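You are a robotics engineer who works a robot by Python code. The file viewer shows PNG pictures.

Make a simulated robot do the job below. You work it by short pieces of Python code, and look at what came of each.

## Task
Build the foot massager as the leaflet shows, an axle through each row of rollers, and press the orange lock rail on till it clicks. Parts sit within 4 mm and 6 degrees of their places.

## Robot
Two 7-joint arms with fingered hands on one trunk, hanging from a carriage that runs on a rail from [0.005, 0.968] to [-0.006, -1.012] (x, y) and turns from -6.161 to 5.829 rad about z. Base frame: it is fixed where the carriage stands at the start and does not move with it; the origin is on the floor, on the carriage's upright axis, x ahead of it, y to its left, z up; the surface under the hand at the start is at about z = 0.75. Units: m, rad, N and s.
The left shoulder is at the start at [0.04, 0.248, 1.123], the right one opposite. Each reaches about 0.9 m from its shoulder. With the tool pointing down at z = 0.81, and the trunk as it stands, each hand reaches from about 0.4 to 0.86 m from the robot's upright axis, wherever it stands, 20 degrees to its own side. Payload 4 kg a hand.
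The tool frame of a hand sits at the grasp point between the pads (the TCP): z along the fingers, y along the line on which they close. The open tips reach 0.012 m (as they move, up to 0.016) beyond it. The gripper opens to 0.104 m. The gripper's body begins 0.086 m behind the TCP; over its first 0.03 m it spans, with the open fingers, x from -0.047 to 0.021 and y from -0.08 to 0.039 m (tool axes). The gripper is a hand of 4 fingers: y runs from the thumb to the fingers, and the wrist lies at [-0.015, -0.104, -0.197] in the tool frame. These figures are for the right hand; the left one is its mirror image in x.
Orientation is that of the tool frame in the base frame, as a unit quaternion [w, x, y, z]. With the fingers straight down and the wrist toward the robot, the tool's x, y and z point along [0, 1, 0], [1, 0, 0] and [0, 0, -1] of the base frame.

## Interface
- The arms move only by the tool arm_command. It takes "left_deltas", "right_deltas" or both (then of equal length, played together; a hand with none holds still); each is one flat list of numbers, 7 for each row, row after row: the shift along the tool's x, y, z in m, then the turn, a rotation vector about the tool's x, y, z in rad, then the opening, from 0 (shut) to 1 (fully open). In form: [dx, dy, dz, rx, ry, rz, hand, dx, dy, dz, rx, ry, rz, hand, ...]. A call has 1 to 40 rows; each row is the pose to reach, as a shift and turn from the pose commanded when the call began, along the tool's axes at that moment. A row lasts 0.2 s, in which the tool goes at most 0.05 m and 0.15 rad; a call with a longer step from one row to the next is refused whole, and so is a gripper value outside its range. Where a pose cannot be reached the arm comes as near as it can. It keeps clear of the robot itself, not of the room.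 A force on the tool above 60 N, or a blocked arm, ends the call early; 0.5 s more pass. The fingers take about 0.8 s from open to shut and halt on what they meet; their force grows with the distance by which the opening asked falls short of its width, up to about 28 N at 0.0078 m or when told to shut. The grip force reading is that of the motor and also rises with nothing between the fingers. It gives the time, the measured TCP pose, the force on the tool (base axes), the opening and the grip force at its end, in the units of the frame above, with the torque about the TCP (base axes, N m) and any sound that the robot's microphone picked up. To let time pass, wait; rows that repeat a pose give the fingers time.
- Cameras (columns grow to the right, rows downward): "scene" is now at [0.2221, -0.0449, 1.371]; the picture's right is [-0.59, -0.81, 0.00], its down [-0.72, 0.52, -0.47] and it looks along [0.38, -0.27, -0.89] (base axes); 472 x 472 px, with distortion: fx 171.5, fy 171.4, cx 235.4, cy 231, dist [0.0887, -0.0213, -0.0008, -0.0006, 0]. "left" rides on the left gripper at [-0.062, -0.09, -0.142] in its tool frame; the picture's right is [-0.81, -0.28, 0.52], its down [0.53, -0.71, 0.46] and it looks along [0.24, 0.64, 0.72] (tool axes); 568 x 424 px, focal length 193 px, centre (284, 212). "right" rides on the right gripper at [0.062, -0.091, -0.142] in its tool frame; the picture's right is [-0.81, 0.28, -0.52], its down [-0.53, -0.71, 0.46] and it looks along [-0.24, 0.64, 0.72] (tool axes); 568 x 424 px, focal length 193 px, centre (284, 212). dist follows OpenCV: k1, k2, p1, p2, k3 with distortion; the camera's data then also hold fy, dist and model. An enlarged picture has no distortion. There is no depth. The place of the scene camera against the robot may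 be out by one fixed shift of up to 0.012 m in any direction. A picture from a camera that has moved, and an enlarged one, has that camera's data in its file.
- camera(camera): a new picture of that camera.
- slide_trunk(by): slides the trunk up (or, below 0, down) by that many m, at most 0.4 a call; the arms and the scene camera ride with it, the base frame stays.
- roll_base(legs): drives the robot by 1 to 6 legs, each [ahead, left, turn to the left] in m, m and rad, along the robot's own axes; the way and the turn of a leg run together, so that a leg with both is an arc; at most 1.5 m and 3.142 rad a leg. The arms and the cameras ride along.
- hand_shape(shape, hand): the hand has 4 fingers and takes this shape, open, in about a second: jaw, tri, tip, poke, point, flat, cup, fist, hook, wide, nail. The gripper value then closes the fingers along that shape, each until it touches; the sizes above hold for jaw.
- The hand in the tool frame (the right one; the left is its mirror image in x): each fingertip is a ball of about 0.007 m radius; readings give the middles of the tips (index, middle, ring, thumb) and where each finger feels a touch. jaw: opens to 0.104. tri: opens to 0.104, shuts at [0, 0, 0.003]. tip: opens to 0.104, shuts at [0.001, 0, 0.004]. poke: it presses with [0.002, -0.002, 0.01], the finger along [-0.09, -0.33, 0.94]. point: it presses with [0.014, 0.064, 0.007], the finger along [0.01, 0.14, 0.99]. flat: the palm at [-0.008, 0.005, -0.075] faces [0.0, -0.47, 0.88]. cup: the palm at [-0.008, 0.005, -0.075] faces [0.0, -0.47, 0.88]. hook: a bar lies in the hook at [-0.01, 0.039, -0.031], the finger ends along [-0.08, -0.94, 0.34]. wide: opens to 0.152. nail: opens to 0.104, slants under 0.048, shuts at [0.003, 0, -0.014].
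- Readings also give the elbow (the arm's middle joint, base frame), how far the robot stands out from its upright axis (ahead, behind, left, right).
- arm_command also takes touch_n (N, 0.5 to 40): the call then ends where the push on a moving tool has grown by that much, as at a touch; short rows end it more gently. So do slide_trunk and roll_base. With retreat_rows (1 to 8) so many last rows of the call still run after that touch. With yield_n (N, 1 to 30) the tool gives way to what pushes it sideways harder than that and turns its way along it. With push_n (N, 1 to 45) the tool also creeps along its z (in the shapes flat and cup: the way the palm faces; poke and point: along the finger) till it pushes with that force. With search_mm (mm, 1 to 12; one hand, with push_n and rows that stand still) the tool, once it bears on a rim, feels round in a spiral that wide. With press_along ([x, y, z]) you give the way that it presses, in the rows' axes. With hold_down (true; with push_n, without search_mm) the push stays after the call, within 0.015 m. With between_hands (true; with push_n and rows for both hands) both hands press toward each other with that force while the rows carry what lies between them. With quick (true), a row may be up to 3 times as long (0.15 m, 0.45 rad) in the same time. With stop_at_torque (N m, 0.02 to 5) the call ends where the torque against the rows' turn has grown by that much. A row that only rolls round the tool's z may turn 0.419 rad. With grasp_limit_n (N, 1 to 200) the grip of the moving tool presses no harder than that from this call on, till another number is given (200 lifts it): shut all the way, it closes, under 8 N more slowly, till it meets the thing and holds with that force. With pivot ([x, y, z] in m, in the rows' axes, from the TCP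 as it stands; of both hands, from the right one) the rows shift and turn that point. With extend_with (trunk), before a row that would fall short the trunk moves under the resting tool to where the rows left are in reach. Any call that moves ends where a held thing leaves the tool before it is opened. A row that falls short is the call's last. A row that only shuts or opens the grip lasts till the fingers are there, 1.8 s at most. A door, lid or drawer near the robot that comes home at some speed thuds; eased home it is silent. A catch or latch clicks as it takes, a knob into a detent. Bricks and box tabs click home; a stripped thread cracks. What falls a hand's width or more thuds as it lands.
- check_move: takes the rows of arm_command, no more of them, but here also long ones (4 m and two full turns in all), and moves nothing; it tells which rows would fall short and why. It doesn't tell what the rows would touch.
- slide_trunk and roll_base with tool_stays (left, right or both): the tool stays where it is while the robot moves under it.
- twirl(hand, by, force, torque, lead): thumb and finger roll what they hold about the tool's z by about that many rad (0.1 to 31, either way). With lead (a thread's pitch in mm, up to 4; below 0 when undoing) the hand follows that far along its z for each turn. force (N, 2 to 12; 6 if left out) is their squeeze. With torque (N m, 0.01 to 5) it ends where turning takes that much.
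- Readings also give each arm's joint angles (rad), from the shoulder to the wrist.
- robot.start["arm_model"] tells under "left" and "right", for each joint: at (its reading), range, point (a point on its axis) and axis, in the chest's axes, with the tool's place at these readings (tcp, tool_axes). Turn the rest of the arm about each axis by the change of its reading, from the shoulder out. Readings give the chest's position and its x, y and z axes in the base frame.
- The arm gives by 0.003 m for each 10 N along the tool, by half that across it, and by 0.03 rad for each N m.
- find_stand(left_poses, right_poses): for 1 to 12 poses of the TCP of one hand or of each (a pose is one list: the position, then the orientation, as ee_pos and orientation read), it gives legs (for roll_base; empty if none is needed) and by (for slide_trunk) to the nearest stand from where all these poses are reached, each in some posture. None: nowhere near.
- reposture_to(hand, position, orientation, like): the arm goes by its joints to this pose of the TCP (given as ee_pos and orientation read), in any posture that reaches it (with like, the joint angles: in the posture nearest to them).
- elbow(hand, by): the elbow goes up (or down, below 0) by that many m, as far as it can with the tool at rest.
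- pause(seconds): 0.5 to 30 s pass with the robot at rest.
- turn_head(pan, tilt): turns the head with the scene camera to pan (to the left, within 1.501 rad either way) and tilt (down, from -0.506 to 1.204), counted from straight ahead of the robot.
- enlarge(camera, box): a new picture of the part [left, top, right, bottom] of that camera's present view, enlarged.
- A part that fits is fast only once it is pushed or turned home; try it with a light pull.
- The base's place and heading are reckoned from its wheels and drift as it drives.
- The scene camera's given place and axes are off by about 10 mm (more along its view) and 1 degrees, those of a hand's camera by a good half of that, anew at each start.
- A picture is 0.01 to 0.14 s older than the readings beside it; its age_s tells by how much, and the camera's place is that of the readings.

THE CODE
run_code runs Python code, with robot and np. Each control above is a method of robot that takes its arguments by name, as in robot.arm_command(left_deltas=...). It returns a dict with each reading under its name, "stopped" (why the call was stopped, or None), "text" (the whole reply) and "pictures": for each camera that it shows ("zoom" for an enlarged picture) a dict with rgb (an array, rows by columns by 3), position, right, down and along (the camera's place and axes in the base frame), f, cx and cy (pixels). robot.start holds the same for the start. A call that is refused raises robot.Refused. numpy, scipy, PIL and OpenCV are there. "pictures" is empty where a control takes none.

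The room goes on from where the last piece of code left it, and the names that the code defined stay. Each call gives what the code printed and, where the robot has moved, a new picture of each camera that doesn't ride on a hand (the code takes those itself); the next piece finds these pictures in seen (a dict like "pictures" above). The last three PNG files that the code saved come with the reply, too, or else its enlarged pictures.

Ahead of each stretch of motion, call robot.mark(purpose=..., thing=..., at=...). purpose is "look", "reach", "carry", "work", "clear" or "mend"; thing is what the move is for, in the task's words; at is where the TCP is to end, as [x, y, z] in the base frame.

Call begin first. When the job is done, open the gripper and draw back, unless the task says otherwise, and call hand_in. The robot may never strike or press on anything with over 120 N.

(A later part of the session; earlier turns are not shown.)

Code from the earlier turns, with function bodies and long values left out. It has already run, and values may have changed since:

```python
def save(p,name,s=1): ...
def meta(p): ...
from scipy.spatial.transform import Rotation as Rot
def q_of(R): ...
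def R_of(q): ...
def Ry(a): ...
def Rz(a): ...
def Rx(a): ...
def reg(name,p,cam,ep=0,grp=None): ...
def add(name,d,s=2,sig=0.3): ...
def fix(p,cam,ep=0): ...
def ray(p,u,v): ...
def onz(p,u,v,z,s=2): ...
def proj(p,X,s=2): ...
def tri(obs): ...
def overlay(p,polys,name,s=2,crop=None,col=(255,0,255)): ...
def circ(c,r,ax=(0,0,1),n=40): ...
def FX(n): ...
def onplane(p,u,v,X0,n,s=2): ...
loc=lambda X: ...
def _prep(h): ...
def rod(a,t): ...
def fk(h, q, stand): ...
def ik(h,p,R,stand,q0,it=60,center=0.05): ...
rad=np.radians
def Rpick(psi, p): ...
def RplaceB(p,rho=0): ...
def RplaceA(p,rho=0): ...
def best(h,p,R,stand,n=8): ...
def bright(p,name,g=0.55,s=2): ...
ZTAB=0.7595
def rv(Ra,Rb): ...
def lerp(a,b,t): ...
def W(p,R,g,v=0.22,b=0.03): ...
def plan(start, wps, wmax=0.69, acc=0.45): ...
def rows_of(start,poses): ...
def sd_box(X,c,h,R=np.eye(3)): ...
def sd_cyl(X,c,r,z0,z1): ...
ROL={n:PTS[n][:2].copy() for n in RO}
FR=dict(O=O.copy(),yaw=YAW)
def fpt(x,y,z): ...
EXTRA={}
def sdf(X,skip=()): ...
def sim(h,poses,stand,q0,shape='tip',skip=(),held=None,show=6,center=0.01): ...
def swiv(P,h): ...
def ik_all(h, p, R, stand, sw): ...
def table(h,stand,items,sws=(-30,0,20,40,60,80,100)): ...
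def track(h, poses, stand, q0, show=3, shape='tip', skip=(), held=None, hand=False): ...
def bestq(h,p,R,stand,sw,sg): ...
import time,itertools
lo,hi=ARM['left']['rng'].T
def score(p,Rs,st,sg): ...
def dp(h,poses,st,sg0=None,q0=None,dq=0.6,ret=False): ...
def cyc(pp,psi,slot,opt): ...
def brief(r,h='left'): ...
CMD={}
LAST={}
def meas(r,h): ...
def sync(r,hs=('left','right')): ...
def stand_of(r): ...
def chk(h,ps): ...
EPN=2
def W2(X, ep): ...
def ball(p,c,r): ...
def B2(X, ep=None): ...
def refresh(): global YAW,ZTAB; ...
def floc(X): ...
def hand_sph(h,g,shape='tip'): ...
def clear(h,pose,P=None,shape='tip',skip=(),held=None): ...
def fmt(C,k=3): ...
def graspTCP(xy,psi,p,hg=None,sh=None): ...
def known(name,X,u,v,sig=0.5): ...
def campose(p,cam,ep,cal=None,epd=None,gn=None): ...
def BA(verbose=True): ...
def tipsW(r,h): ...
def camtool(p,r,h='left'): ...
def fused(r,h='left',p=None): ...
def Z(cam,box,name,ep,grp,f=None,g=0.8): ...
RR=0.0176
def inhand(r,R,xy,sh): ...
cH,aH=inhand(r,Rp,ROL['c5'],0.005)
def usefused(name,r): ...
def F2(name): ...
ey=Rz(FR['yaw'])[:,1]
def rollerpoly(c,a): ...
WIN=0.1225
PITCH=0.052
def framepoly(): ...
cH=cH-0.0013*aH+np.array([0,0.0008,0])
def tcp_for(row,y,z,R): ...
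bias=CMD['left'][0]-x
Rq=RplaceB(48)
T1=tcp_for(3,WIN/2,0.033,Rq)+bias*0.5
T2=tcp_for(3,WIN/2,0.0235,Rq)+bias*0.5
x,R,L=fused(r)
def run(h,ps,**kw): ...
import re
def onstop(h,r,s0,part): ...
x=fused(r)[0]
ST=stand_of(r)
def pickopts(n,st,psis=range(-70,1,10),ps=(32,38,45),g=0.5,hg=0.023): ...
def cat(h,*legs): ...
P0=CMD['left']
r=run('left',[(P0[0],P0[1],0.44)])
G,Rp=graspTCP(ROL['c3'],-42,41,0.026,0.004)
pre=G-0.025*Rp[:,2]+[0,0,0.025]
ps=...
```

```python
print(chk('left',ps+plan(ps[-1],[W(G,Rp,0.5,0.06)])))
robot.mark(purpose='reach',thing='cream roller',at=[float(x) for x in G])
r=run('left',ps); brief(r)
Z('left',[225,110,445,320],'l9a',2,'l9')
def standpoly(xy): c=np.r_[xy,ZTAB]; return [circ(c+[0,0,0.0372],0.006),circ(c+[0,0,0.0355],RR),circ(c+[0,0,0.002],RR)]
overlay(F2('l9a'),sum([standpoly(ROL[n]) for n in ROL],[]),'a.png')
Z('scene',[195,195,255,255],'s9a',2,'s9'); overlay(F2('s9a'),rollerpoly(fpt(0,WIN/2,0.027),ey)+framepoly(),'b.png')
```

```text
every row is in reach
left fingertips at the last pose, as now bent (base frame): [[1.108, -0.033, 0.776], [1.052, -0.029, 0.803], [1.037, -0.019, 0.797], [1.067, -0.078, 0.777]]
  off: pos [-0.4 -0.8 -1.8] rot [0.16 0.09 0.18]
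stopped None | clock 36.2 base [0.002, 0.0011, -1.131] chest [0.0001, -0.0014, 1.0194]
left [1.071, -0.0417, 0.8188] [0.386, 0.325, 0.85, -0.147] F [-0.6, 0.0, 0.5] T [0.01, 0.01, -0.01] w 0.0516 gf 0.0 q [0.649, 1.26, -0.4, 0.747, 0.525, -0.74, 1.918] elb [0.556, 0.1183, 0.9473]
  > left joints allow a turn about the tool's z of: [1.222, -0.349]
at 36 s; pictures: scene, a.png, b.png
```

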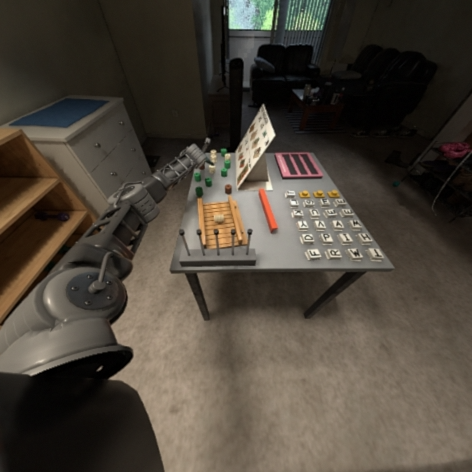

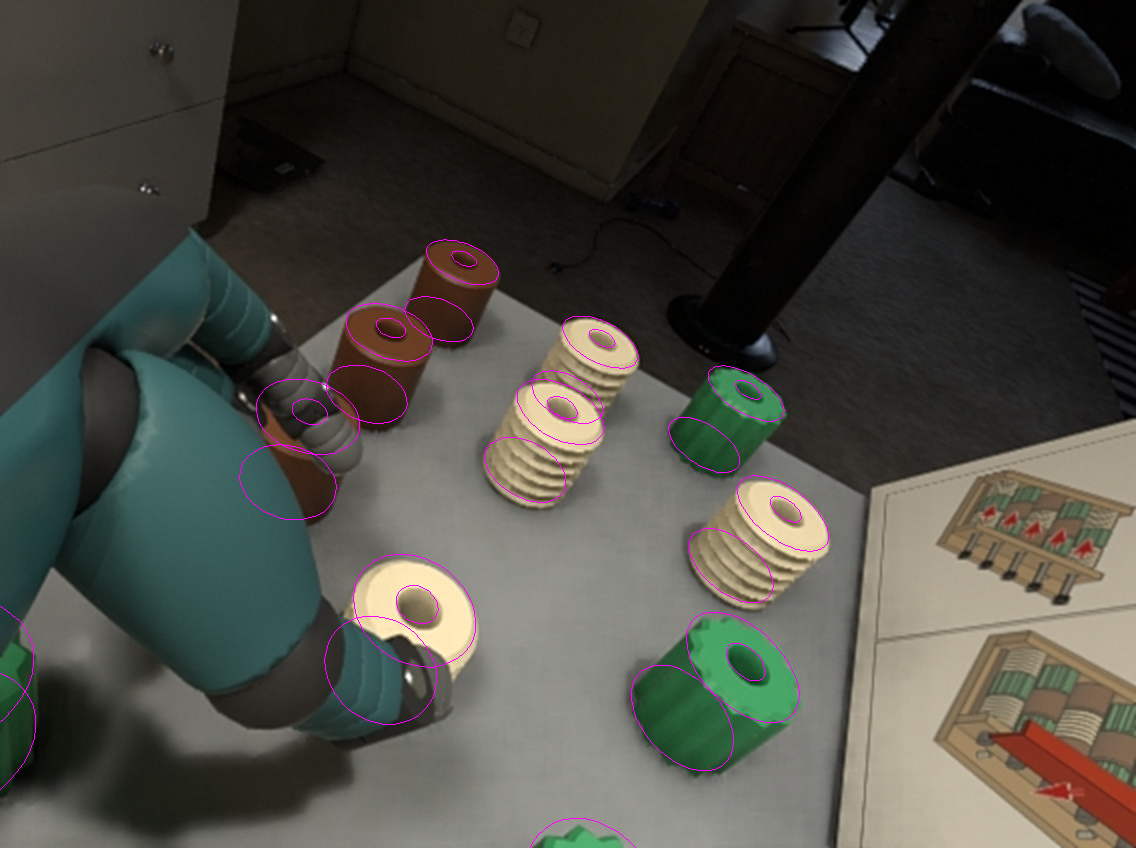

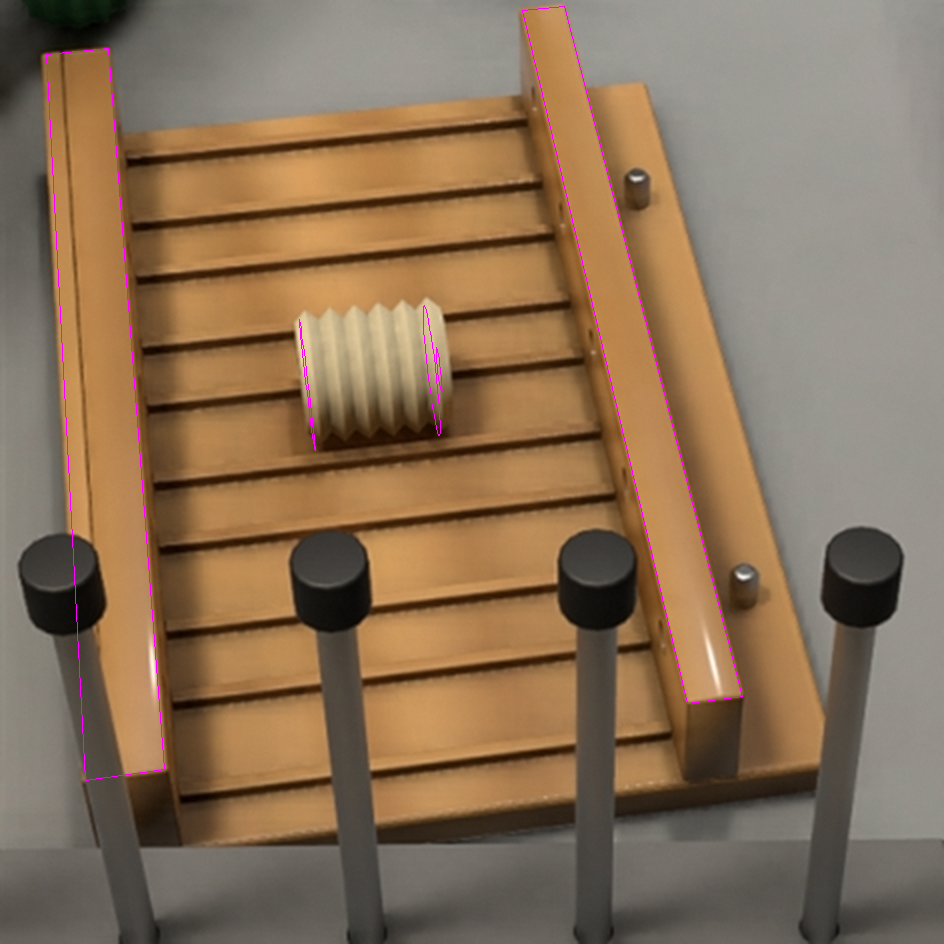

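```python
RH=0.0385; ZR=0.7692; ZSEAT=0.029
def inhand(r,R,sh):
    t=np.array(r['left_fingertips'])[[0,3]].mean(0); a=R.T@np.array([0,0,-1.]); f=np.cross(a,[0,1,0]); f*=np.sign(f[2])
    z=((fused(r)[0]*2+CMD['left'][0]-[0,0,0.001])/3+R@t)[2]
    return t+sh*f+(z-ZR)*a,a
def rollerpoly(c,a): return [circ(c+a*s*(RH/2-0.003),RR,a) for s in (-1,1)]+[circ(c-a*RH/2,0.0062,a)]
def grasp(n,G,Rp,sh=0.004,approach=True):
    global cH,aH
    if approach:
        ps=plan(CMD['left'],[W(G-0.010*Rp[:,2]+[0,0,0.006],Rp,CMD['left'][2],0.08,0.01),W(G,Rp,CMD['left'][2],0.05)])
        r=run('left',ps)
        if r['stopped']: brief(r); raise Exception('stopped')
    r=run('left',[(G,Rp,0.0)],grasp_limit_n=10); brief(r)
    cH,aH=inhand(r,Rp,sh); print('cH',cH); ROL.pop(n,None)
    if not(0.024<r['left_width']<0.036): raise Exception('bad grasp')
    return r
def heldpics(tag,f1='a.png',f2='b.png',box=(185,175,265,255)):
    r=LAST['r']; x,R,_=fused(r); c=x+R@cH; a=R@aH; print('roller at',floc(c))
    Z('left',[265,190,385,300],'l'+tag,EPN,'l'+tag); p=F2('l'+tag); p['rgb']=(np.clip(p['rgb']/255.,0,1)**0.7*255).astype(np.uint8); overlay(p,rollerpoly(c,a)+framepoly(),f1,1.2)
    Z('scene',box,'s'+tag,EPN,'s'+tag); p=F2('s'+tag); p['rgb']=(np.clip(p['rgb']/255.,0,1)**0.7*255).astype(np.uint8); overlay(p,rollerpoly(c,a)+framepoly(),f2)
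r=grasp('c3',G,Rp)
Rq=RplaceB(41); YL=WIN-RH/2-0.001; YR=RH/2+0.001; YM=WIN/2
T=tcp_for(5,YL,ZSEAT,Rq); H=tcp_for(5,YL-0.003,0.058,Rq)
ps=plan(CMD['left'],[W(G+[-0.025,0,0.075],Rp,0,0.15,0.04),W(H+[0.03,0,0.05],Rq,0,0.23,0.05),W(H,Rq,0,0.12)])
print(chk('left',ps)); print(track('left',ps,stand_of(r),r['left_joint angles'],hand=True,show=6,held=(np.array([cH]),0.026)))
```

```text
off: pos [ 0.8  0.2 -1.1] rot [0.16 0.09 0.18]
  off: pos [ 0.4  1.1 -1.1] rot [ 0.26 -0.06  0.14]
stopped None | clock 38.7 base [0.002, 0.0011, -1.131] chest [0.0, -0.0013, 1.0194]
left [1.0856, -0.0532, 0.7778] [0.387, 0.326, 0.85, -0.146] F [-0.8, 0.8, 0.8] T [0.04, 0.03, 0.01] w 0.0302 gf 9.8 q [0.899, 1.086, -0.443, 0.415, 0.401, -0.59, 1.792] elb [0.5598, 0.0595, 0.938]
  > left_mean force: [-0.33, 0.15, 0.07]
  > left_touch: [[-0.0009, 0.0164, 0.0056], -, -, [-0.002, -0.0184, 0.0041]]
  > right_mean force: [-0.06, 0.07, 0.32]
  > left joints allow a turn about the tool's z of: [0.873, 0.0]
cH [ 0.002  -0.0017  0.011 ]
every row is in reach
left fingertips at the last pose, as now bent (base frame): [[0.79, -0.059, 0.813], [0.77, -0.091, 0.858], [0.766, -0.084, 0.875], [0.746, -0.066, 0.814]]
(array([ 1.2634,  1.4212, -1.3421,  1.5949,  0.7161, -1.9802,  1.0492]), 'n=17 bad [] marg [1.6 1.1 1.1 0.5 2.1 0.  1.1] sw 88..117 | held/wallL 2@16 held/table 9@0 knuck/g4 22@0 palm/g4 24@0 held/base 24@16 curl/g4 28@0')
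at 39 s; pictures: scene
```

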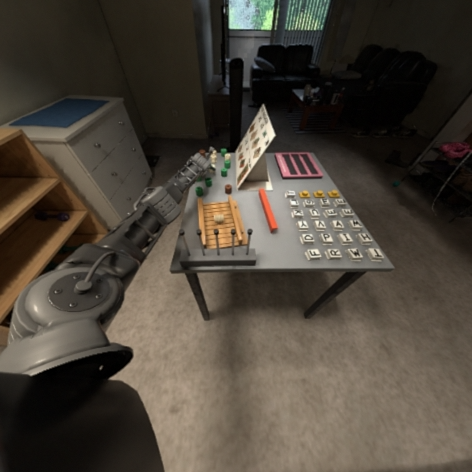

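```python
robot.mark(purpose='carry',thing='cream roller',at=[float(x) for x in T])
r=run('left',ps); brief(r); heldpics('10')
```

```text
off: pos [ 0.2  0.3 -2.8] rot [-0.01 -0.14  0.05]
stopped None | clock 42.7 base [0.002, 0.0011, -1.131] chest [0.0001, -0.0013, 1.0197]
left [0.7698, -0.0635, 0.8129] [-0.264, 0.613, 0.709, 0.23] F [0.9, -0.7, 0.3] T [0.0, -0.01, -0.03] w 0.0282 gf 10.4 q [1.11, 1.412, -1.176, 1.595, 0.684, -1.993, 1.04] elb [0.5607, 0.1349, 0.9959]
  > left_touch: [[-0.0005, 0.0151, 0.0053], -, -, [-0.0005, -0.018, 0.0036]]
  > left joints allow a turn about the tool's z of: [2.269, 0.0]
roller at [0.1043 0.0995 0.0552]
at 43 s; pictures: scene, a.png, b.png
```

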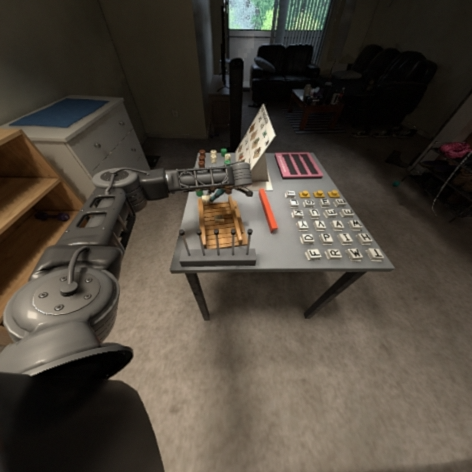

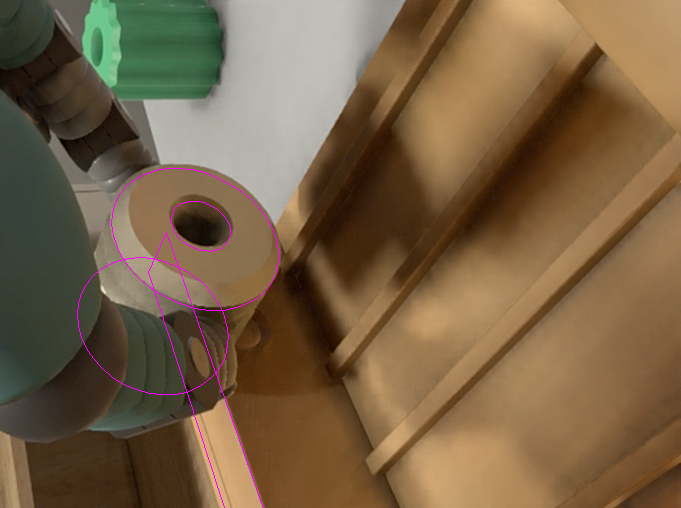

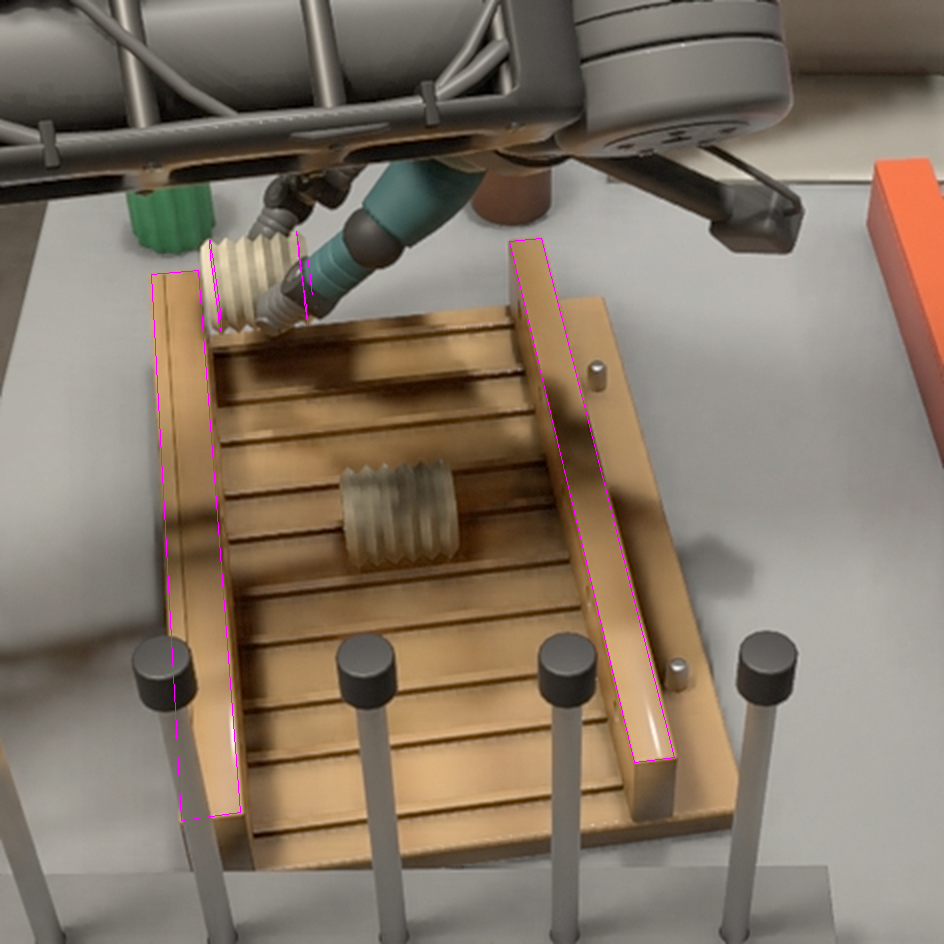

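```python
def seat(row,y,Rq,gopen=0.44,dx=0,zfast=0.0365,y0=None):
    T1=tcp_for(row,y if y0 is None else y0,zfast,Rq); T2=tcp_for(row,y,0.025,Rq)
    ps=plan(CMD['left'],[W(T1,Rq,0,0.04,0.002),W(T2,Rq,0,0.009)])
    r=run('left',ps,touch_n=2); x,R,L=fused(r); c=floc(x+R@cH); print('seat',c,r['left_wrist_force'],r['stopped'] and r['stopped'][:30],'q',r['left_joint angles'])
    if c[2]>0.032: raise Exception('sits high')
    return r
def release(g=0.44):
    P0=CMD['left']; robot.mark(purpose='clear',thing='roller',at=[float(x) for x in P0[0]+[0,-0.02,0.06]])
    return run('left',[(P0[0],P0[1],g)])
PLACED={(3,'M'):YM}
def sd_lying(X,row,y):
    L=(X-fpt((row-3)*PITCH,y,ZSEAT))@Rz(FR['yaw']); d=np.stack([np.hypot(L[:,0],L[:,2])-RR,np.abs(L[:,1])-RH/2],1); return np.linalg.norm(np.maximum(d,0),axis=1)+np.minimum(d.max(1),0)
def placed(row,col,y): PLACED[(row,col)]=y; EXTRA['%d%s'%(row,col)]=(lambda X,row=row,y=y: sd_lying(X,row,y))
placed(3,'M',YM)
r=seat(5,YL,Rq,y0=YL-0.001); r=release(); placed(5,'L',YL)
Z('scene',[195,190,255,250],'s11',2,'s11'); overlay(F2('s11'),rollerpoly(fpt(2*PITCH,YL,ZSEAT),ey)+rollerpoly(fpt(0,YM,ZSEAT),ey)+framepoly(),'b.png')
Q=refresh(); print({n:Q[n] for n in ['rFL','rFR','rNL','rNR','rNLb','leafN','leafB','t1','t4']},ROL)
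```

```text
off: pos [ 0.5 -2.3  3.6] rot [ 0.09 -0.09  0.16]
seat [0.1042 0.0999 0.0286] [-0.1, -0.1, 1.3] stopped in row 9 (left hand):  q [1.063, 1.403, -1.189, 1.583, 0.691, -1.95, 1.086]
  off: pos [ 0.3 -1.7 -0.4] rot [ 0.09 -0.09  0.16]
{'rFL': array([ 0.8753, -0.3054,  0.7828]), 'rFR': array([ 0.8777, -0.3285,  0.7827]), 'rNL': array([ 0.6094, -0.3255,  0.783 ]), 'rNR': array([ 0.6115, -0.3481,  0.7827]), 'rNLb': array([ 0.6095, -0.3259,  0.7514]), 'leafN': array([ 0.9087, -0.194 ,  0.7518]), 'leafB': array([ 0.9054, -0.385 ,  0.7503]), 't1': array([0.4504, 0.0518, 0.751 ]), 't4': array([1.3249, 0.0489, 0.7511])} {'b1': array([1.2692, 0.0132]), 'b2': array([1.1937, 0.0102]), 'b3': array([1.1304, 0.0058]), 'c1': array([ 1.267 , -0.0585]), 'c2': array([ 1.2062, -0.0611]), 'g1': array([ 1.29  , -0.1229]), 'c4': array([ 1.2226, -0.1484]), 'g2': array([ 1.1412, -0.1459]), 'g3': array([ 1.0518, -0.1271]), 'g4': array([1.0038, 0.0169]), 'g5': array([ 0.9562, -0.0454]), 'g6': array([ 0.875 , -0.0048]), 'b4': array([ 0.8936, -0.1503])}
at 46 s; pictures: scene, b.png
```

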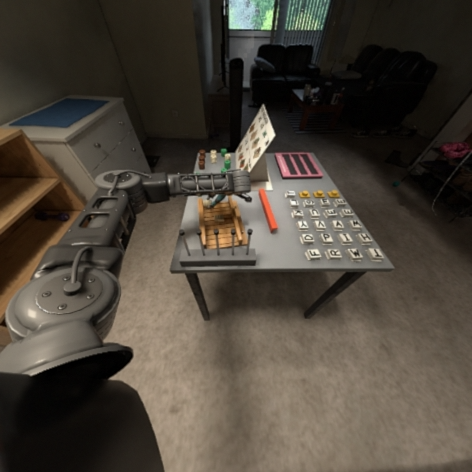

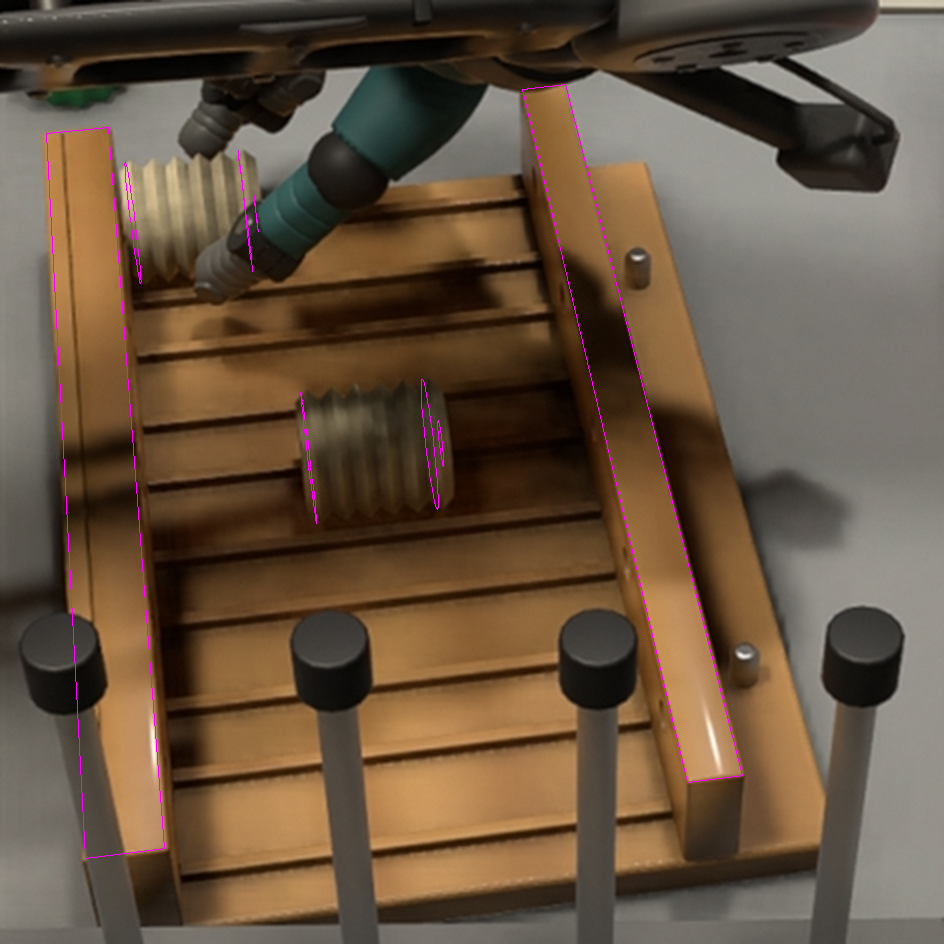

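```python
x7=np.array([0.6721,-0.1132,0.7852]);R7=R_of([-0.307,0.597,0.692,0.265])
for n,a,b in [('thumb DIP',(458,520),(428,403)),('thumb MCP',(295,535),(548,350))]:
    X,e=tri([(F2('l7a'),*a,2),(F2('s7a'),*b,2)]); print(n,R7.T@(X-x7),e)
for n,uv,xs in [('ringPIP',(378,178),0.038),('ringDIP',(441,212),0.034),('ringtip',(508,178),0.025),('idxDIP',(392,252),0.005),('midPIP',(470,265),0.012)]:
    X=onplane(F2('s7a'),*uv,x7+R7[:,0]*xs,R7[:,0]); print(n,R7.T@(X-x7))
r=LAST['r']
zz=robot.enlarge(camera='left',box=[380,0,568,200])['pictures']['zoom']; bright(zz,'a.png',0.7)
zz=robot.camera(camera='left')['pictures']['left']; bright(zz,'b.png',0.7)
zz=robot.camera(camera='right')['pictures']['right']; bright(zz,'c.png',0.7,1.5)
```

```text
thumb DIP [-0.0029 -0.0258 -0.0076] [0.0027 0.0027]
thumb MCP [-0.0008 -0.0392 -0.0495] [0.0012 0.0012]
ringPIP [ 0.038   0.0111 -0.0363]
ringDIP [ 0.034  -0.0119 -0.0508]
ringtip [ 0.025  -0.0063 -0.0666]
idxDIP [ 0.005   0.0282 -0.0113]
midPIP [ 0.012  -0.0073 -0.0407]
at 46 s; pictures: a.png, b.png, c.png
```

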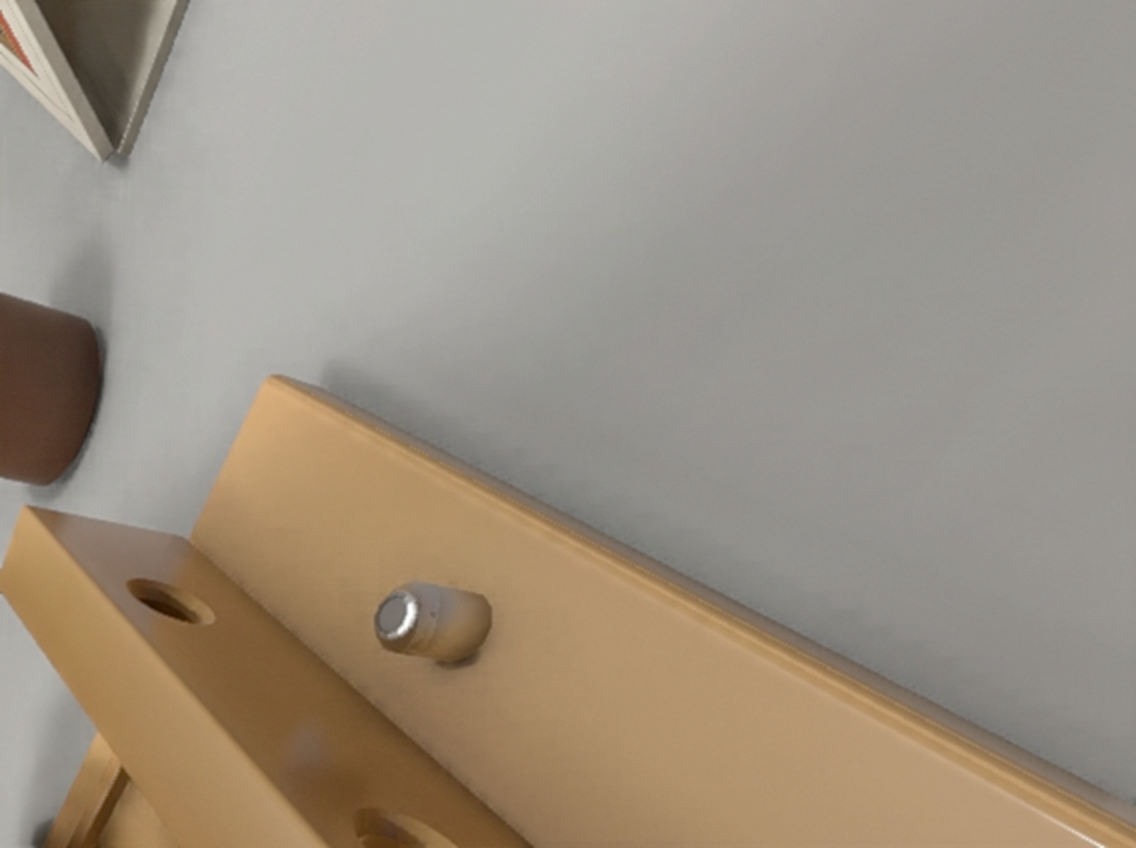

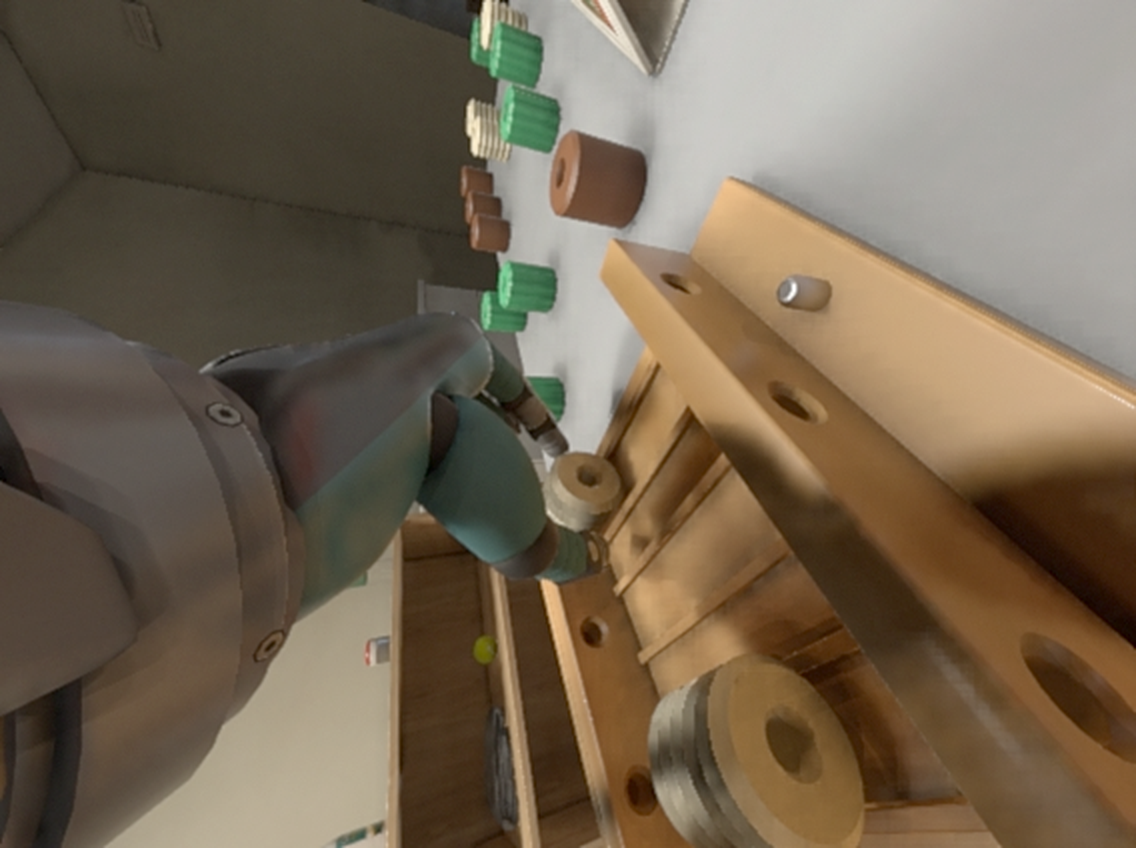

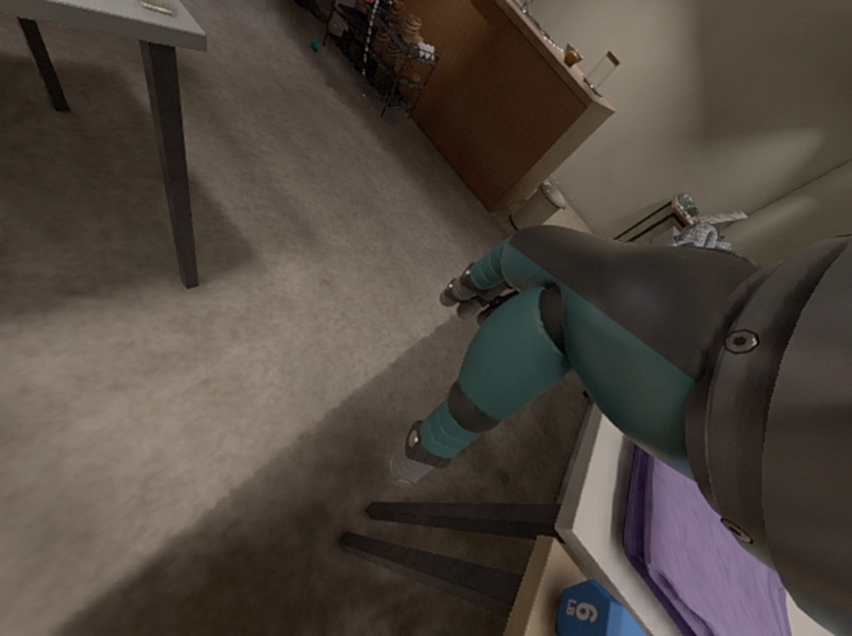

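```python
RAZ=np.degrees(np.arctan2(*(Q['rFL']-Q['rNL'])[[1,0]])); print(RAZ)
rd=np.array([np.cos(rad(RAZ)),np.sin(rad(RAZ)),0]); rn=np.array([-rd[1],rd[0],0])
PR=33; Rr_=Rpick(RAZ,PR); N0=np.r_[Q['rNL'][:2],ZTAB]
Gr=N0+rd*0.011-rn*0.002+[0,0,0.016]-Rr_[:,2]*0.003; print(Gr)
def hand_sph(h,g,shape='tip'):
    yo=0.007+0.052*g; S=[]
    def seg(n,a,b,r,k=3):
        for t in np.linspace(0,1,k): S.append((n,np.array(a)*(1-t)+np.array(b)*t,r))
    fx={'tip':[0.0],'tri':[-0.008,0.009],'jaw':[-0.006,0.011,0.028]}[shape]
    for x in fx:
        seg('tipF',(x,yo,0.003),(x,yo,0.003),0.0065,1); seg('fing',(x-0.001,0.9*yo+0.008,-0.013),(x-0.005,0.5*yo+0.022,-0.042),0.0085)
    seg('tipT',(0,-yo,0.002),(0,-yo,0.002),0.0065,1); seg('thumb',(0,-0.95*yo-0.006,-0.012),(-0.001,-0.5*yo-0.027,-0.05),0.009); seg('thumb',(-0.003,-0.35*yo-0.028,-0.065),(0,-0.033,-0.09),0.016,2)
    seg('knuck',(-0.011,0.028,-0.068),(0.033,0.026,-0.074),0.012,4)
    if shape!='jaw': seg('curl',(0.031,0.008+0.02*g,-0.036),(0.027,-0.01,-0.052),0.0085)
    if shape=='tip': seg('curl',(0.011,0.008+0.02*g,-0.033),(0.009,-0.008,-0.046),0.0085)
    for x in (-0.002,0.027): seg('palm',(x,0.002,-0.09),(x,-0.05,-0.125),0.02)
    seg('flange',(0.015,-0.068,-0.148),(0.015,-0.068,-0.148),0.04,1); seg('cam',(-0.063,-0.093,-0.146),(-0.063,-0.093,-0.146),0.019,1)
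    m=np.array([1 if h=='left' else -1,1,1])
    return [s[0] for s in S],np.array([s[1]*m for s in S]),np.array([s[2] for s in S])
print(fmt(clear('left',(Gr,Rr_,0.5),shape='tri'),8))
for st in [(-0.16,rad(-65),1.02),(-0.3,rad(-65),1.02),(-0.45,rad(-65),1.02),(-0.55,rad(-65),1.02),(-0.45,rad(-40),1.02),(-0.6,rad(-40),1.02)]:
    print(np.round(st,2)); table('left',st,[('rail',Gr,Rr_),('up',Gr+[0,0,0.1],Rr_)],(45,70,90,110,130,150))
```

```text
4.337345906538696
[ 0.618  -0.3269  0.7687]
tipF/table 2 curl/table 3 fing/table 10 tipT/table 10 thumb/table 15 knuck/table 18 flange/tiles 24 palm/table 24
[-0.16 -1.13  1.02]
rail  |0.1 -1.1 2.4-1.8-2.2|        -          |        -          |        -          |        -          |        -          
up    |0.1 -0.7 2.4-1.9-2.3|        -          |        -          |        -          |        -          |        -          
[-0.3  -1.13  1.02]
rail  |0.2 -0.7 2.2-1.8-2.1|        -          |        -          |        -          |        -          |        -          
up    |0.2 -0.2 2.3-1.8-2.3|        -          |        -          |        -          |        -          |        -          
[-0.45 -1.13  1.02]
rail  |        -          |        -          |        -          |        -          |        -          |        -          
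up    |        -          |        -          |        -          |        -          |        -          |        -          
[-0.55 -1.13  1.02]
rail  |        -          |        -          |        -          |        -          |        -          |        -          
up    |        -          |        -          |        -          |        -          |        -          |        -          
[-0.45 -0.7   1.02]
rail  |0.3 -0.9 2.3-1.7-2.2|        -          |        -          |        -          |        -          |0.0 -0.1 0.5-2.0 2.4
up    |0.2 -0.5 2.3-1.8-2.4|        -          |        -          |        -          |        -          |        -          
[-0.6  -0.7   1.02]
rail  |0.4 -0.1 2.0-1.6-2.4|0.2  1.0 1.8-1.8-2.8|        -          |0.1 -0.8 0.9-1.8 2.9|0.3 -0.6 0.6-1.7 2.5|0.4 -0.5 0.3-1.6 2.3
up    |        -          |        -          |        -          |        -          |        -          |        -
at 46 s; pictures: none, as the robot has not moved
```

```python
out=[]
for yb,hd in itertools.product((-0.2,-0.3,-0.4,-0.5,-0.6),(-50,-40,-30,-20,-10,0)):
  for z in (1.02,):
    st=(yb,rad(hd),z); b={}
    for sw in range(30,200,10):
        for q in ik_all('left',Gr,Rr_,st,rad(sw)):
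            mg=np.minimum(q-lo,hi-q); mg[3]+=0.1; s=mg.min(); key=(int(np.sign(q[5])),int(np.sign(q[6])) if q[5]<0 else 0)
            if s>b.get(key,(0,))[0]:
                P=fk('left',q,st)[2]; c=min([v for k,v in clear('left',(Gr,Rr_,0.4),P).items() if k[0] in('fore','elbow','upper')]+[0.06])
                if c>0.02: b[key]=(s,sw,q,P[3],c)
    for k,v in b.items():
        if k==(-1,1) or v[0]>0.45: print(yb,hd,k,'mg %.2f sw %d'%v[:2],np.round(v[2],1),np.round(v[3],2),'%.3f'%v[4])
```

```text
-0.2 -50 (-1, 1) mg 0.15 sw 190 [ 0.3 -0.2 -0.   1.8 -1.4 -1.9  2.3] [ 0.24 -0.2   0.72] 0.036
-0.2 -40 (-1, 1) mg 0.16 sw 190 [ 0.4 -0.2 -0.2  1.6 -1.4 -1.8  2.4] [ 0.24 -0.19  0.74] 0.038
-0.2 -30 (-1, 1) mg 0.08 sw 180 [ 0.5 -0.2 -0.4  1.4 -1.2 -1.9  2.5] [ 0.26 -0.16  0.76] 0.040
-0.2 -20 (-1, 1) mg 0.05 sw 170 [ 0.6 -0.3 -0.6  1.2 -1.  -2.   2.6] [ 0.28 -0.15  0.79] 0.043
-0.2 -10 (-1, 1) mg 0.03 sw 150 [ 0.9 -0.3 -0.9  1.  -0.6 -2.   2.8] [ 0.29 -0.13  0.84] 0.049
-0.3 -50 (-1, 1) mg 0.25 sw 190 [ 0.1 -0.2  0.1  2.1 -1.3 -1.7  2.2] [ 0.21 -0.24  0.7 ] 0.036
-0.3 -40 (-1, 1) mg 0.22 sw 190 [ 0.2 -0.2 -0.1  1.9 -1.3 -1.7  2.3] [ 0.21 -0.23  0.71] 0.037
-0.3 -30 (-1, 1) mg 0.17 sw 190 [ 0.3 -0.2 -0.2  1.8 -1.3 -1.7  2.3] [ 0.21 -0.23  0.72] 0.039
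-0.3 -20 (-1, 1) mg 0.19 sw 180 [ 0.4 -0.2 -0.4  1.6 -1.2 -1.8  2.4] [ 0.23 -0.2   0.74] 0.039
-0.3 -10 (-1, 1) mg 0.15 sw 170 [ 0.5 -0.2 -0.7  1.4 -1.  -1.9  2.5] [ 0.24 -0.18  0.76] 0.042
-0.3 0 (-1, 1) mg 0.11 sw 160 [ 0.7 -0.3 -0.9  1.2 -0.8 -1.9  2.6] [ 0.24 -0.17  0.8 ] 0.046
-0.4 -50 (-1, 1) mg 0.30 sw 180 [-0.1 -0.   0.2  2.3 -1.1 -1.7  2.2] [ 0.2  -0.26  0.69] 0.036
-0.4 -40 (-1, 1) mg 0.27 sw 180 [-0.  -0.   0.   2.2 -1.1 -1.7  2.2] [ 0.21 -0.25  0.7 ] 0.036
-0.4 -30 (-1, 1) mg 0.27 sw 180 [ 0.1 -0.  -0.2  2.  -1.1 -1.7  2.2] [ 0.21 -0.25  0.7 ] 0.036
-0.4 -20 (-1, 1) mg 0.29 sw 180 [ 0.2 -0.1 -0.3  1.9 -1.1 -1.7  2.2] [ 0.2  -0.25  0.71] 0.038
-0.4 -10 (-1, 1) mg 0.24 sw 180 [ 0.3 -0.2 -0.4  1.7 -1.1 -1.7  2.3] [ 0.19 -0.25  0.73] 0.041
-0.4 0 (-1, 1) mg 0.24 sw 170 [ 0.5 -0.2 -0.7  1.5 -1.  -1.7  2.4] [ 0.2  -0.22  0.75] 0.043
-0.5 -50 (-1, 1) mg 0.19 sw 150 [-0.5  0.3  0.4  2.4 -0.7 -1.8  2.4] [ 0.22 -0.21  0.73] 0.040
-0.5 -40 (-1, 1) mg 0.29 sw 170 [-0.2  0.1  0.3  2.3 -0.9 -1.7  2.2] [ 0.19 -0.28  0.7 ] 0.038
-0.5 -30 (-1, 1) mg 0.40 sw 180 [-0.  -0.   0.1  2.2 -1.  -1.6  2.1] [ 0.17 -0.31  0.69] 0.039
-0.5 -20 (-1, 1) mg 0.39 sw 180 [ 0.1 -0.  -0.1  2.1 -1.  -1.6  2.1] [ 0.17 -0.31  0.7 ] 0.039
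-0.5 -10 (-1, 1) mg 0.34 sw 180 [ 0.2 -0.1 -0.3  1.9 -1.  -1.6  2.2] [ 0.17 -0.31  0.71] 0.041
-0.5 0 (-1, 1) mg 0.38 sw 170 [ 0.4 -0.  -0.5  1.7 -0.9 -1.6  2.3] [ 0.18 -0.27  0.73] 0.042
-0.6 -50 (-1, 1) mg 0.16 sw 120 [-0.9  0.4  0.7  2.4 -0.3 -1.7  2.6] [ 0.19 -0.21  0.83] 0.054
-0.6 -40 (-1, 1) mg 0.23 sw 130 [-0.6  0.6  0.5  2.4 -0.4 -1.7  2.5] [ 0.2  -0.21  0.79] 0.048
-0.6 -30 (-1, 1) mg 0.33 sw 150 [-0.3  0.4  0.2  2.3 -0.6 -1.7  2.3] [ 0.18 -0.26  0.73] 0.042
-0.6 -20 (1, 0) mg 0.46 sw 170 [-0.   0.2  0.1  2.2  2.3  1.5 -1.1] [ 0.16 -0.34  0.7 ] 0.040
-0.6 -20 (-1, 1) mg 0.46 sw 170 [-0.   0.2  0.1  2.2 -0.8 -1.5  2.1] [ 0.16 -0.34  0.7 ] 0.040
-0.6 -10 (1, 0) mg 0.49 sw 170 [ 0.1  0.1 -0.1  2.   2.3  1.5 -1. ] [ 0.16 -0.33  0.71] 0.041
-0.6 -10 (-1, 1) mg 0.49 sw 170 [ 0.1  0.1 -0.1  2.  -0.8 -1.5  2.1] [ 0.16 -0.33  0.71] 0.041
-0.6 0 (1, 0) mg 0.49 sw 170 [ 0.3  0.1 -0.3  1.9  2.3  1.5 -1. ] [ 0.15 -0.33  0.72] 0.043
-0.6 0 (-1, 1) mg 0.49 sw 170 [ 0.3  0.1 -0.3  1.9 -0.8 -1.5  2.1] [ 0.15 -0.33  0.72] 0.043
at 46 s; pictures: none, as the robot has not moved
```

```python
RL=0.2665
def railpose(N,az): return (np.r_[N[:2],ZTAB],Rz(rad(az)))   # origin: near end, wall's outer face, bottom; x along, -y open side
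RAIL=railpose(N0,RAZ); PARK=railpose([0.832,0.088],-84)
print([np.round(PARK[0]+PARK[1]@np.array(v),3) for v in ([0,0,0],[0,-0.023,0],[RL,0,0],[RL,-0.023,0])],fpt(0.1334,0.14,0),fpt(0.1334,-0.038,0))
def topgrip(rp,flip,p,s=RL/2,rho=0):
    R=Rpick(0,p) if not flip else Rpick(180,180-p)
    R=Rx(rad(rho))@R
    return rp[0]+rp[1]@np.array([s,-0.0115,0.029]),rp[1]@R
def endgrip(rp,p,s=0.011,h=0.0155):
    R=Rpick(0,p); return rp[0]+rp[1]@(np.array([s,-0.002,h])-R[:,2]*0.003),rp[1]@R
qn=np.array(LAST['r']['left_joint angles'])
for st in [(0,rad(-65),1.02),(-0.16,rad(-65),1.02)]:
    print(np.round(st,2))
    for flip,p,rho in [(0,90,0),(0,110,0),(0,70,0),(1,70,0),(1,90,0),(1,70,20)]:
        table('left',st,[('%d %d %d pick'%(flip,p,rho),*topgrip(RAIL,flip,p,rho=rho)),('        park',*topgrip(PARK,flip,p,rho=rho))],(30,50,70,90,110))
    table('left',st,[('end',*endgrip(PARK,12))],(50,70,90,110,130,150))
```

```text
[array([0.832, 0.088, 0.751]), array([0.809, 0.086, 0.751]), array([ 0.86 , -0.177,  0.751]), array([ 0.837, -0.179,  0.751])] [ 0.7899 -0.0113  0.7511] [ 0.8153 -0.1875  0.7511]
[ 0.   -1.13  1.02]
0 90 0 pick |        -          |        -          |        -          |        -          |        -          
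        park |0.3 -0.2 2.2-0.6 1.6|0.5  0.1 2.0-0.8 1.5|0.7  0.7 1.8-1.0 1.4|0.7  1.8 1.8-1.3 1.2|0.6 -0.5 1.2-1.4 1.1
0 110 0 pick |        -          |        -          |        -          |        -          |        -          
        park |0.3 -0.5 2.2-0.9 1.4|0.6 -0.3 2.0-1.2 1.4|0.6 -0.1 1.8-1.4 1.2|0.5 -0.4 1.5-1.5 1.1|0.3 -0.0 1.3-1.7 0.9
0 70 0 pick |        -          |0.1  1.7 0.5-1.8 2.9|0.1  1.6 0.5-1.9 2.9|0.0  1.5 0.6-2.0 2.8|        -          
        park |0.4 -0.0 2.2-0.2 2.0|0.5  0.4 2.1-0.5 1.7|0.6  1.0 1.9-0.7 1.5|0.6  1.8 2.0-0.9 1.3|0.4  2.4 2.1-1.1 1.1
1 70 0 pick |0.2 -0.7 2.4-0.2-0.7|0.4 -0.7 2.1-0.4-0.2|0.2 -1.0 1.9-0.6-0.1|1.2  1.3 1.3-0.8-0.2|1.0  0.6 1.2-1.0-0.3
        park |        -          |        -          |        -          |        -          |        -          
1 90 0 pick |        -          |0.2 -0.9 2.1-0.6-0.8|0.3  2.0 1.2-0.7-0.6|1.0  1.4 1.3-0.9-0.5|0.9  0.9 1.1-1.1-0.5
        park |        -          |        -          |        -          |        -          |        -          
1 70 20 pick |0.1 -0.9 2.5-0.6-0.5|0.2 -1.0 2.3-0.8-0.3|0.4  1.9 1.1-1.0-0.3|0.8  1.5 1.1-1.2-0.3|0.6X 1.1 1.0-1.4-0.4
        park |        -          |0.2 -0.4 1.9-1.4-2.8|0.3 -0.3 1.7-1.5-2.7|0.4  0.3 1.5-1.6-2.6|0.2  0.2 1.4-1.8-2.6
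end   |0.4  1.4 2.1-0.7-1.2|0.3  1.7 2.2-0.6-0.9|        -          |0.3 -0.9 0.6-0.6-0.1|0.5 -0.6 0.5-0.7 0.1|0.8 -0.4 0.5-0.9 0.2
[-0.16 -1.13  1.02]
0 90 0 pick |0.2 -1.0 2.4-1.6 2.6|0.1 -1.0 2.2-1.8 2.7|0.1  1.9 1.1-1.9 2.8|        -          |        -          
        park |0.3  0.2 2.3-0.4 1.3|0.4  0.7 2.2-0.6 1.2|0.4  1.2 2.1-0.9 1.1|0.4  1.7 2.1-1.1 1.0|0.4  2.1 2.2-1.3 0.8
0 110 0 pick |        -          |0.0  1.8 0.9-2.0 2.3|        -          |        -          |        -          
        park |0.4  0.0 2.2-0.7 1.3|0.5  0.5 2.1-1.0 1.2|0.6  1.0 2.0-1.2 1.1|0.6  1.7 2.0-1.4 0.9|0.5  2.3 2.1-1.5 0.7
0 70 0 pick |        -          |        -          |        -          |        -          |        -          
        park |0.2  0.4 2.3-0.1 0.2|0.3  0.8 2.2-0.3 1.0|0.3  1.3 2.2-0.5 1.0|0.3  1.7 2.3-0.8 0.9|0.2  2.1 2.3-1.0 0.8
1 70 0 pick |0.1 -0.2 2.3-0.1-1.9|0.5  0.1 2.1-0.3-0.5|0.7  0.7 1.8-0.5-0.4|0.6  1.8 1.8-0.8-0.4|0.6X-0.5 1.2-1.0-0.5
        park |        -          |        -          |        -          |        -          |        -          
1 90 0 pick |        -          |0.1 -0.1 2.0-0.6-1.1|0.6  0.4 1.8-0.8-0.8|0.5  2.0 1.7-1.0-0.6|0.8X-0.3 1.2-1.2-0.6
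        park |        -          |        -          |        -          |        -          |        -          
1 70 20 pick |0.2 -0.4 2.3-0.4-0.6|0.5 -0.2 2.1-0.7-0.4|0.8 -0.1 1.8-0.9-0.3|0.6 -0.6 1.5-1.2-0.4|0.6X-0.0 1.3-1.4-0.5
        park |        -          |        -          |0.0  1.0 1.8-1.6-3.0|0.1  1.7 1.8-1.7-2.9|0.1  2.4 1.8-1.9-2.9
end   |0.2  1.6 2.2-1.0-0.8|        -          |        -          |0.2 -0.9 0.7-1.0-0.2|0.5 -0.7 0.7-1.1-0.1|0.7 -0.5 0.6-1.2-0.0
at 46 s; pictures: none, as the robot has not moved
```

```python
ST=stand_of(LAST['r'])
def mgn(p,R,st,sws=range(40,121,10),sg=-1):
    b=(-1,0,None)
    for sw in sws:
        for q in ik_all('left',p,R,st,rad(sw)):
            if np.sign(q[5])!=sg: continue
            mg=np.minimum(q-lo,hi-q); mg[3]=min(q[3]-0.2,mg[3]+0.1)
            if mg.min()>b[0]:
                c=min([v for k,v in clear('left',(p,R,0.4),fk('left',q,st)[2]).items() if k[0] in('fore','elbow','upper','wrist','cam','flange')]+[0.06])
                if c>0.02: b=(mg.min(),sw,q)
    return b
for flip,s,p,rho in itertools.product((0,1),(0.06,0.1),(60,75,90,105),(0,10,20)):
    rr=rho if flip else -rho
    a=mgn(*topgrip(RAIL,flip,p,s,rr),ST); 
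    if a[0]<0.1: continue
    b=mgn(*topgrip(PARK,flip,p,s,rr),ST)
    if b[0]>0.1: print(flip,s,p,rr,'pick %.2f %d'%a[:2],np.round(a[2],1),'park %.2f %d'%b[:2],np.round(b[2],1))
ps0=robot.start['pictures']['scene']; print('shelf foot',onz(ps0,65,407,0,1),'cabinet',onz(ps0,48,270,0,1))
p=robot.camera(camera='scene')['pictures']['scene']; bright(p,'a.png',0.7)
```

```text
0 0.06 60 -10 pick 0.16 60 [ 1.9  0.7 -2.2  1.2  1.6 -1.7 -2.8] park 0.47 70 [ 1.2  2.1 -1.6  1.6  1.7 -0.6  1. ]
0 0.06 60 -20 pick 0.26 70 [ 1.8  0.9 -2.1  1.4  1.4 -1.7 -2.7] park 0.54 70 [ 1.2  2.  -1.5  1.5  1.9 -0.7  0.9]
0 0.06 90 -10 pick 0.13 50 [ 1.9  0.6 -2.4  0.9  2.1 -1.7  2.9] park 0.67 80 [ 1.3  1.9 -1.5  1.6  1.3 -1.1  1. ]
0 0.06 105 -10 pick 0.14 50 [ 1.8  0.6 -2.4  0.6  2.2 -1.9  2.5] park 0.73 70 [ 0.7  1.8 -1.   1.5  1.2 -1.3  1. ]
0 0.06 105 -20 pick 0.31 60 [ 1.9  0.8 -2.3  0.9  2.1 -1.7  2.6] park 0.69 70 [ 0.4  1.8 -0.7  1.4  1.4 -1.3  0.8]
0 0.1 60 -20 pick 0.17 60 [ 1.9  0.8 -2.3  1.3  1.5 -1.6 -2.8] park 0.62 80 [ 1.4  1.9 -1.6  1.5  1.7 -0.8  1. ]
0 0.1 90 -10 pick 0.21 60 [ 1.7  0.7 -2.2  0.7  1.9 -1.8  2.7] park 0.76 80 [ 1.2  1.8 -1.3  1.6  1.2 -1.2  1.1]
0 0.1 90 -20 pick 0.18 60 [ 1.9  0.8 -2.3  1.   1.9 -1.6  2.8] park 0.76 70 [ 0.5  1.8 -0.8  1.4  1.6 -1.1  0.9]
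0 0.1 105 -20 pick 0.24 60 [ 1.7  0.7 -2.2  0.6  2.1 -1.8  2.5] park 0.70 60 [-0.2  1.9 -0.3  1.3  1.6 -1.2  0.9]
1 0.06 60 10 pick 0.85 90 [ 1.4  1.3 -1.5  1.8  1.  -1.1  0.1] park 0.11 100 [-0.2  1.4  0.3  0.7  2.  -1.9 -2.9]
1 0.06 60 20 pick 0.76 90 [ 1.5  1.2 -1.5  1.6  1.  -1.2 -0. ] park 0.19 110 [ 2.5  1.9 -2.2  1.   1.8 -1.8 -2.8]
1 0.06 75 10 pick 0.96 90 [ 1.4  1.3 -1.5  1.6  1.3 -1.1 -0.1] park 0.21 80 [ 2.   1.5 -2.2  0.8  2.1 -1.8 -2.8]
1 0.06 75 20 pick 0.78 90 [ 1.5  1.1 -1.5  1.5  1.3 -1.2 -0.1] park 0.34 90 [ 1.8  1.7 -1.8  1.1  1.9 -1.7 -2.6]
1 0.06 90 10 pick 0.94 90 [ 1.5  1.2 -1.5  1.4  1.6 -1.1 -0.2] park 0.25 50 [-0.9  1.9  0.2  0.7  2.4 -1.8 -2.7]
1 0.06 90 20 pick 0.75 90 [ 1.5  1.1 -1.5  1.3  1.6 -1.3 -0.2] park 0.46 60 [-0.2  1.8 -0.2  1.   2.2 -1.6 -2.5]
1 0.06 105 20 pick 0.73 80 [ 1.7  1.1 -1.8  1.1  2.  -1.2 -0.3] park 0.42 40 [-0.7  2.  -0.1  0.9  2.4 -1.6 -2.5]
1 0.1 60 10 pick 0.97 90 [ 1.4  1.3 -1.4  1.6  1.  -1.  -0.1] park 0.15 100 [ 0.3  1.4 -0.2  0.7  2.  -1.8 -2.8]
1 0.1 60 20 pick 0.82 90 [ 1.4  1.2 -1.5  1.5  1.1 -1.2 -0.2] park 0.24 110 [-0.4  1.3  0.7  1.   1.8 -1.7 -2.8]
1 0.1 75 10 pick 0.98 90 [ 1.4  1.2 -1.5  1.5  1.4 -1.  -0.2] park 0.22 80 [ 1.7  1.4 -1.9  0.7  2.1 -1.8 -2.7]
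1 0.1 75 20 pick 0.80 90 [ 1.5  1.1 -1.5  1.3  1.4 -1.2 -0.2] park 0.37 80 [ 0.3  1.6 -0.5  1.   2.1 -1.6 -2.6]
1 0.1 90 10 pick 0.92 90 [ 1.5  1.2 -1.5  1.3  1.7 -1.1 -0.3] park 0.16 60 [ 1.9  1.2 -2.4  0.6  2.3 -1.8 -2.7]
1 0.1 90 20 pick 0.74 90 [ 1.5  1.1 -1.5  1.1  1.6 -1.3 -0.3] park 0.45 60 [-0.6  1.8  0.1  1.   2.2 -1.6 -2.5]
1 0.1 105 20 pick 0.65 80 [ 1.6  1.  -1.8  0.8  2.1 -1.3 -0.4] park 0.23 70 [ 1.9  1.3 -2.2  0.8  1.9 -1.8 -2.3]
shelf foot [0.4646 0.9437 0.    ] cabinet [1.3664 0.879  0.    ]
at 46 s; pictures: a.png
```

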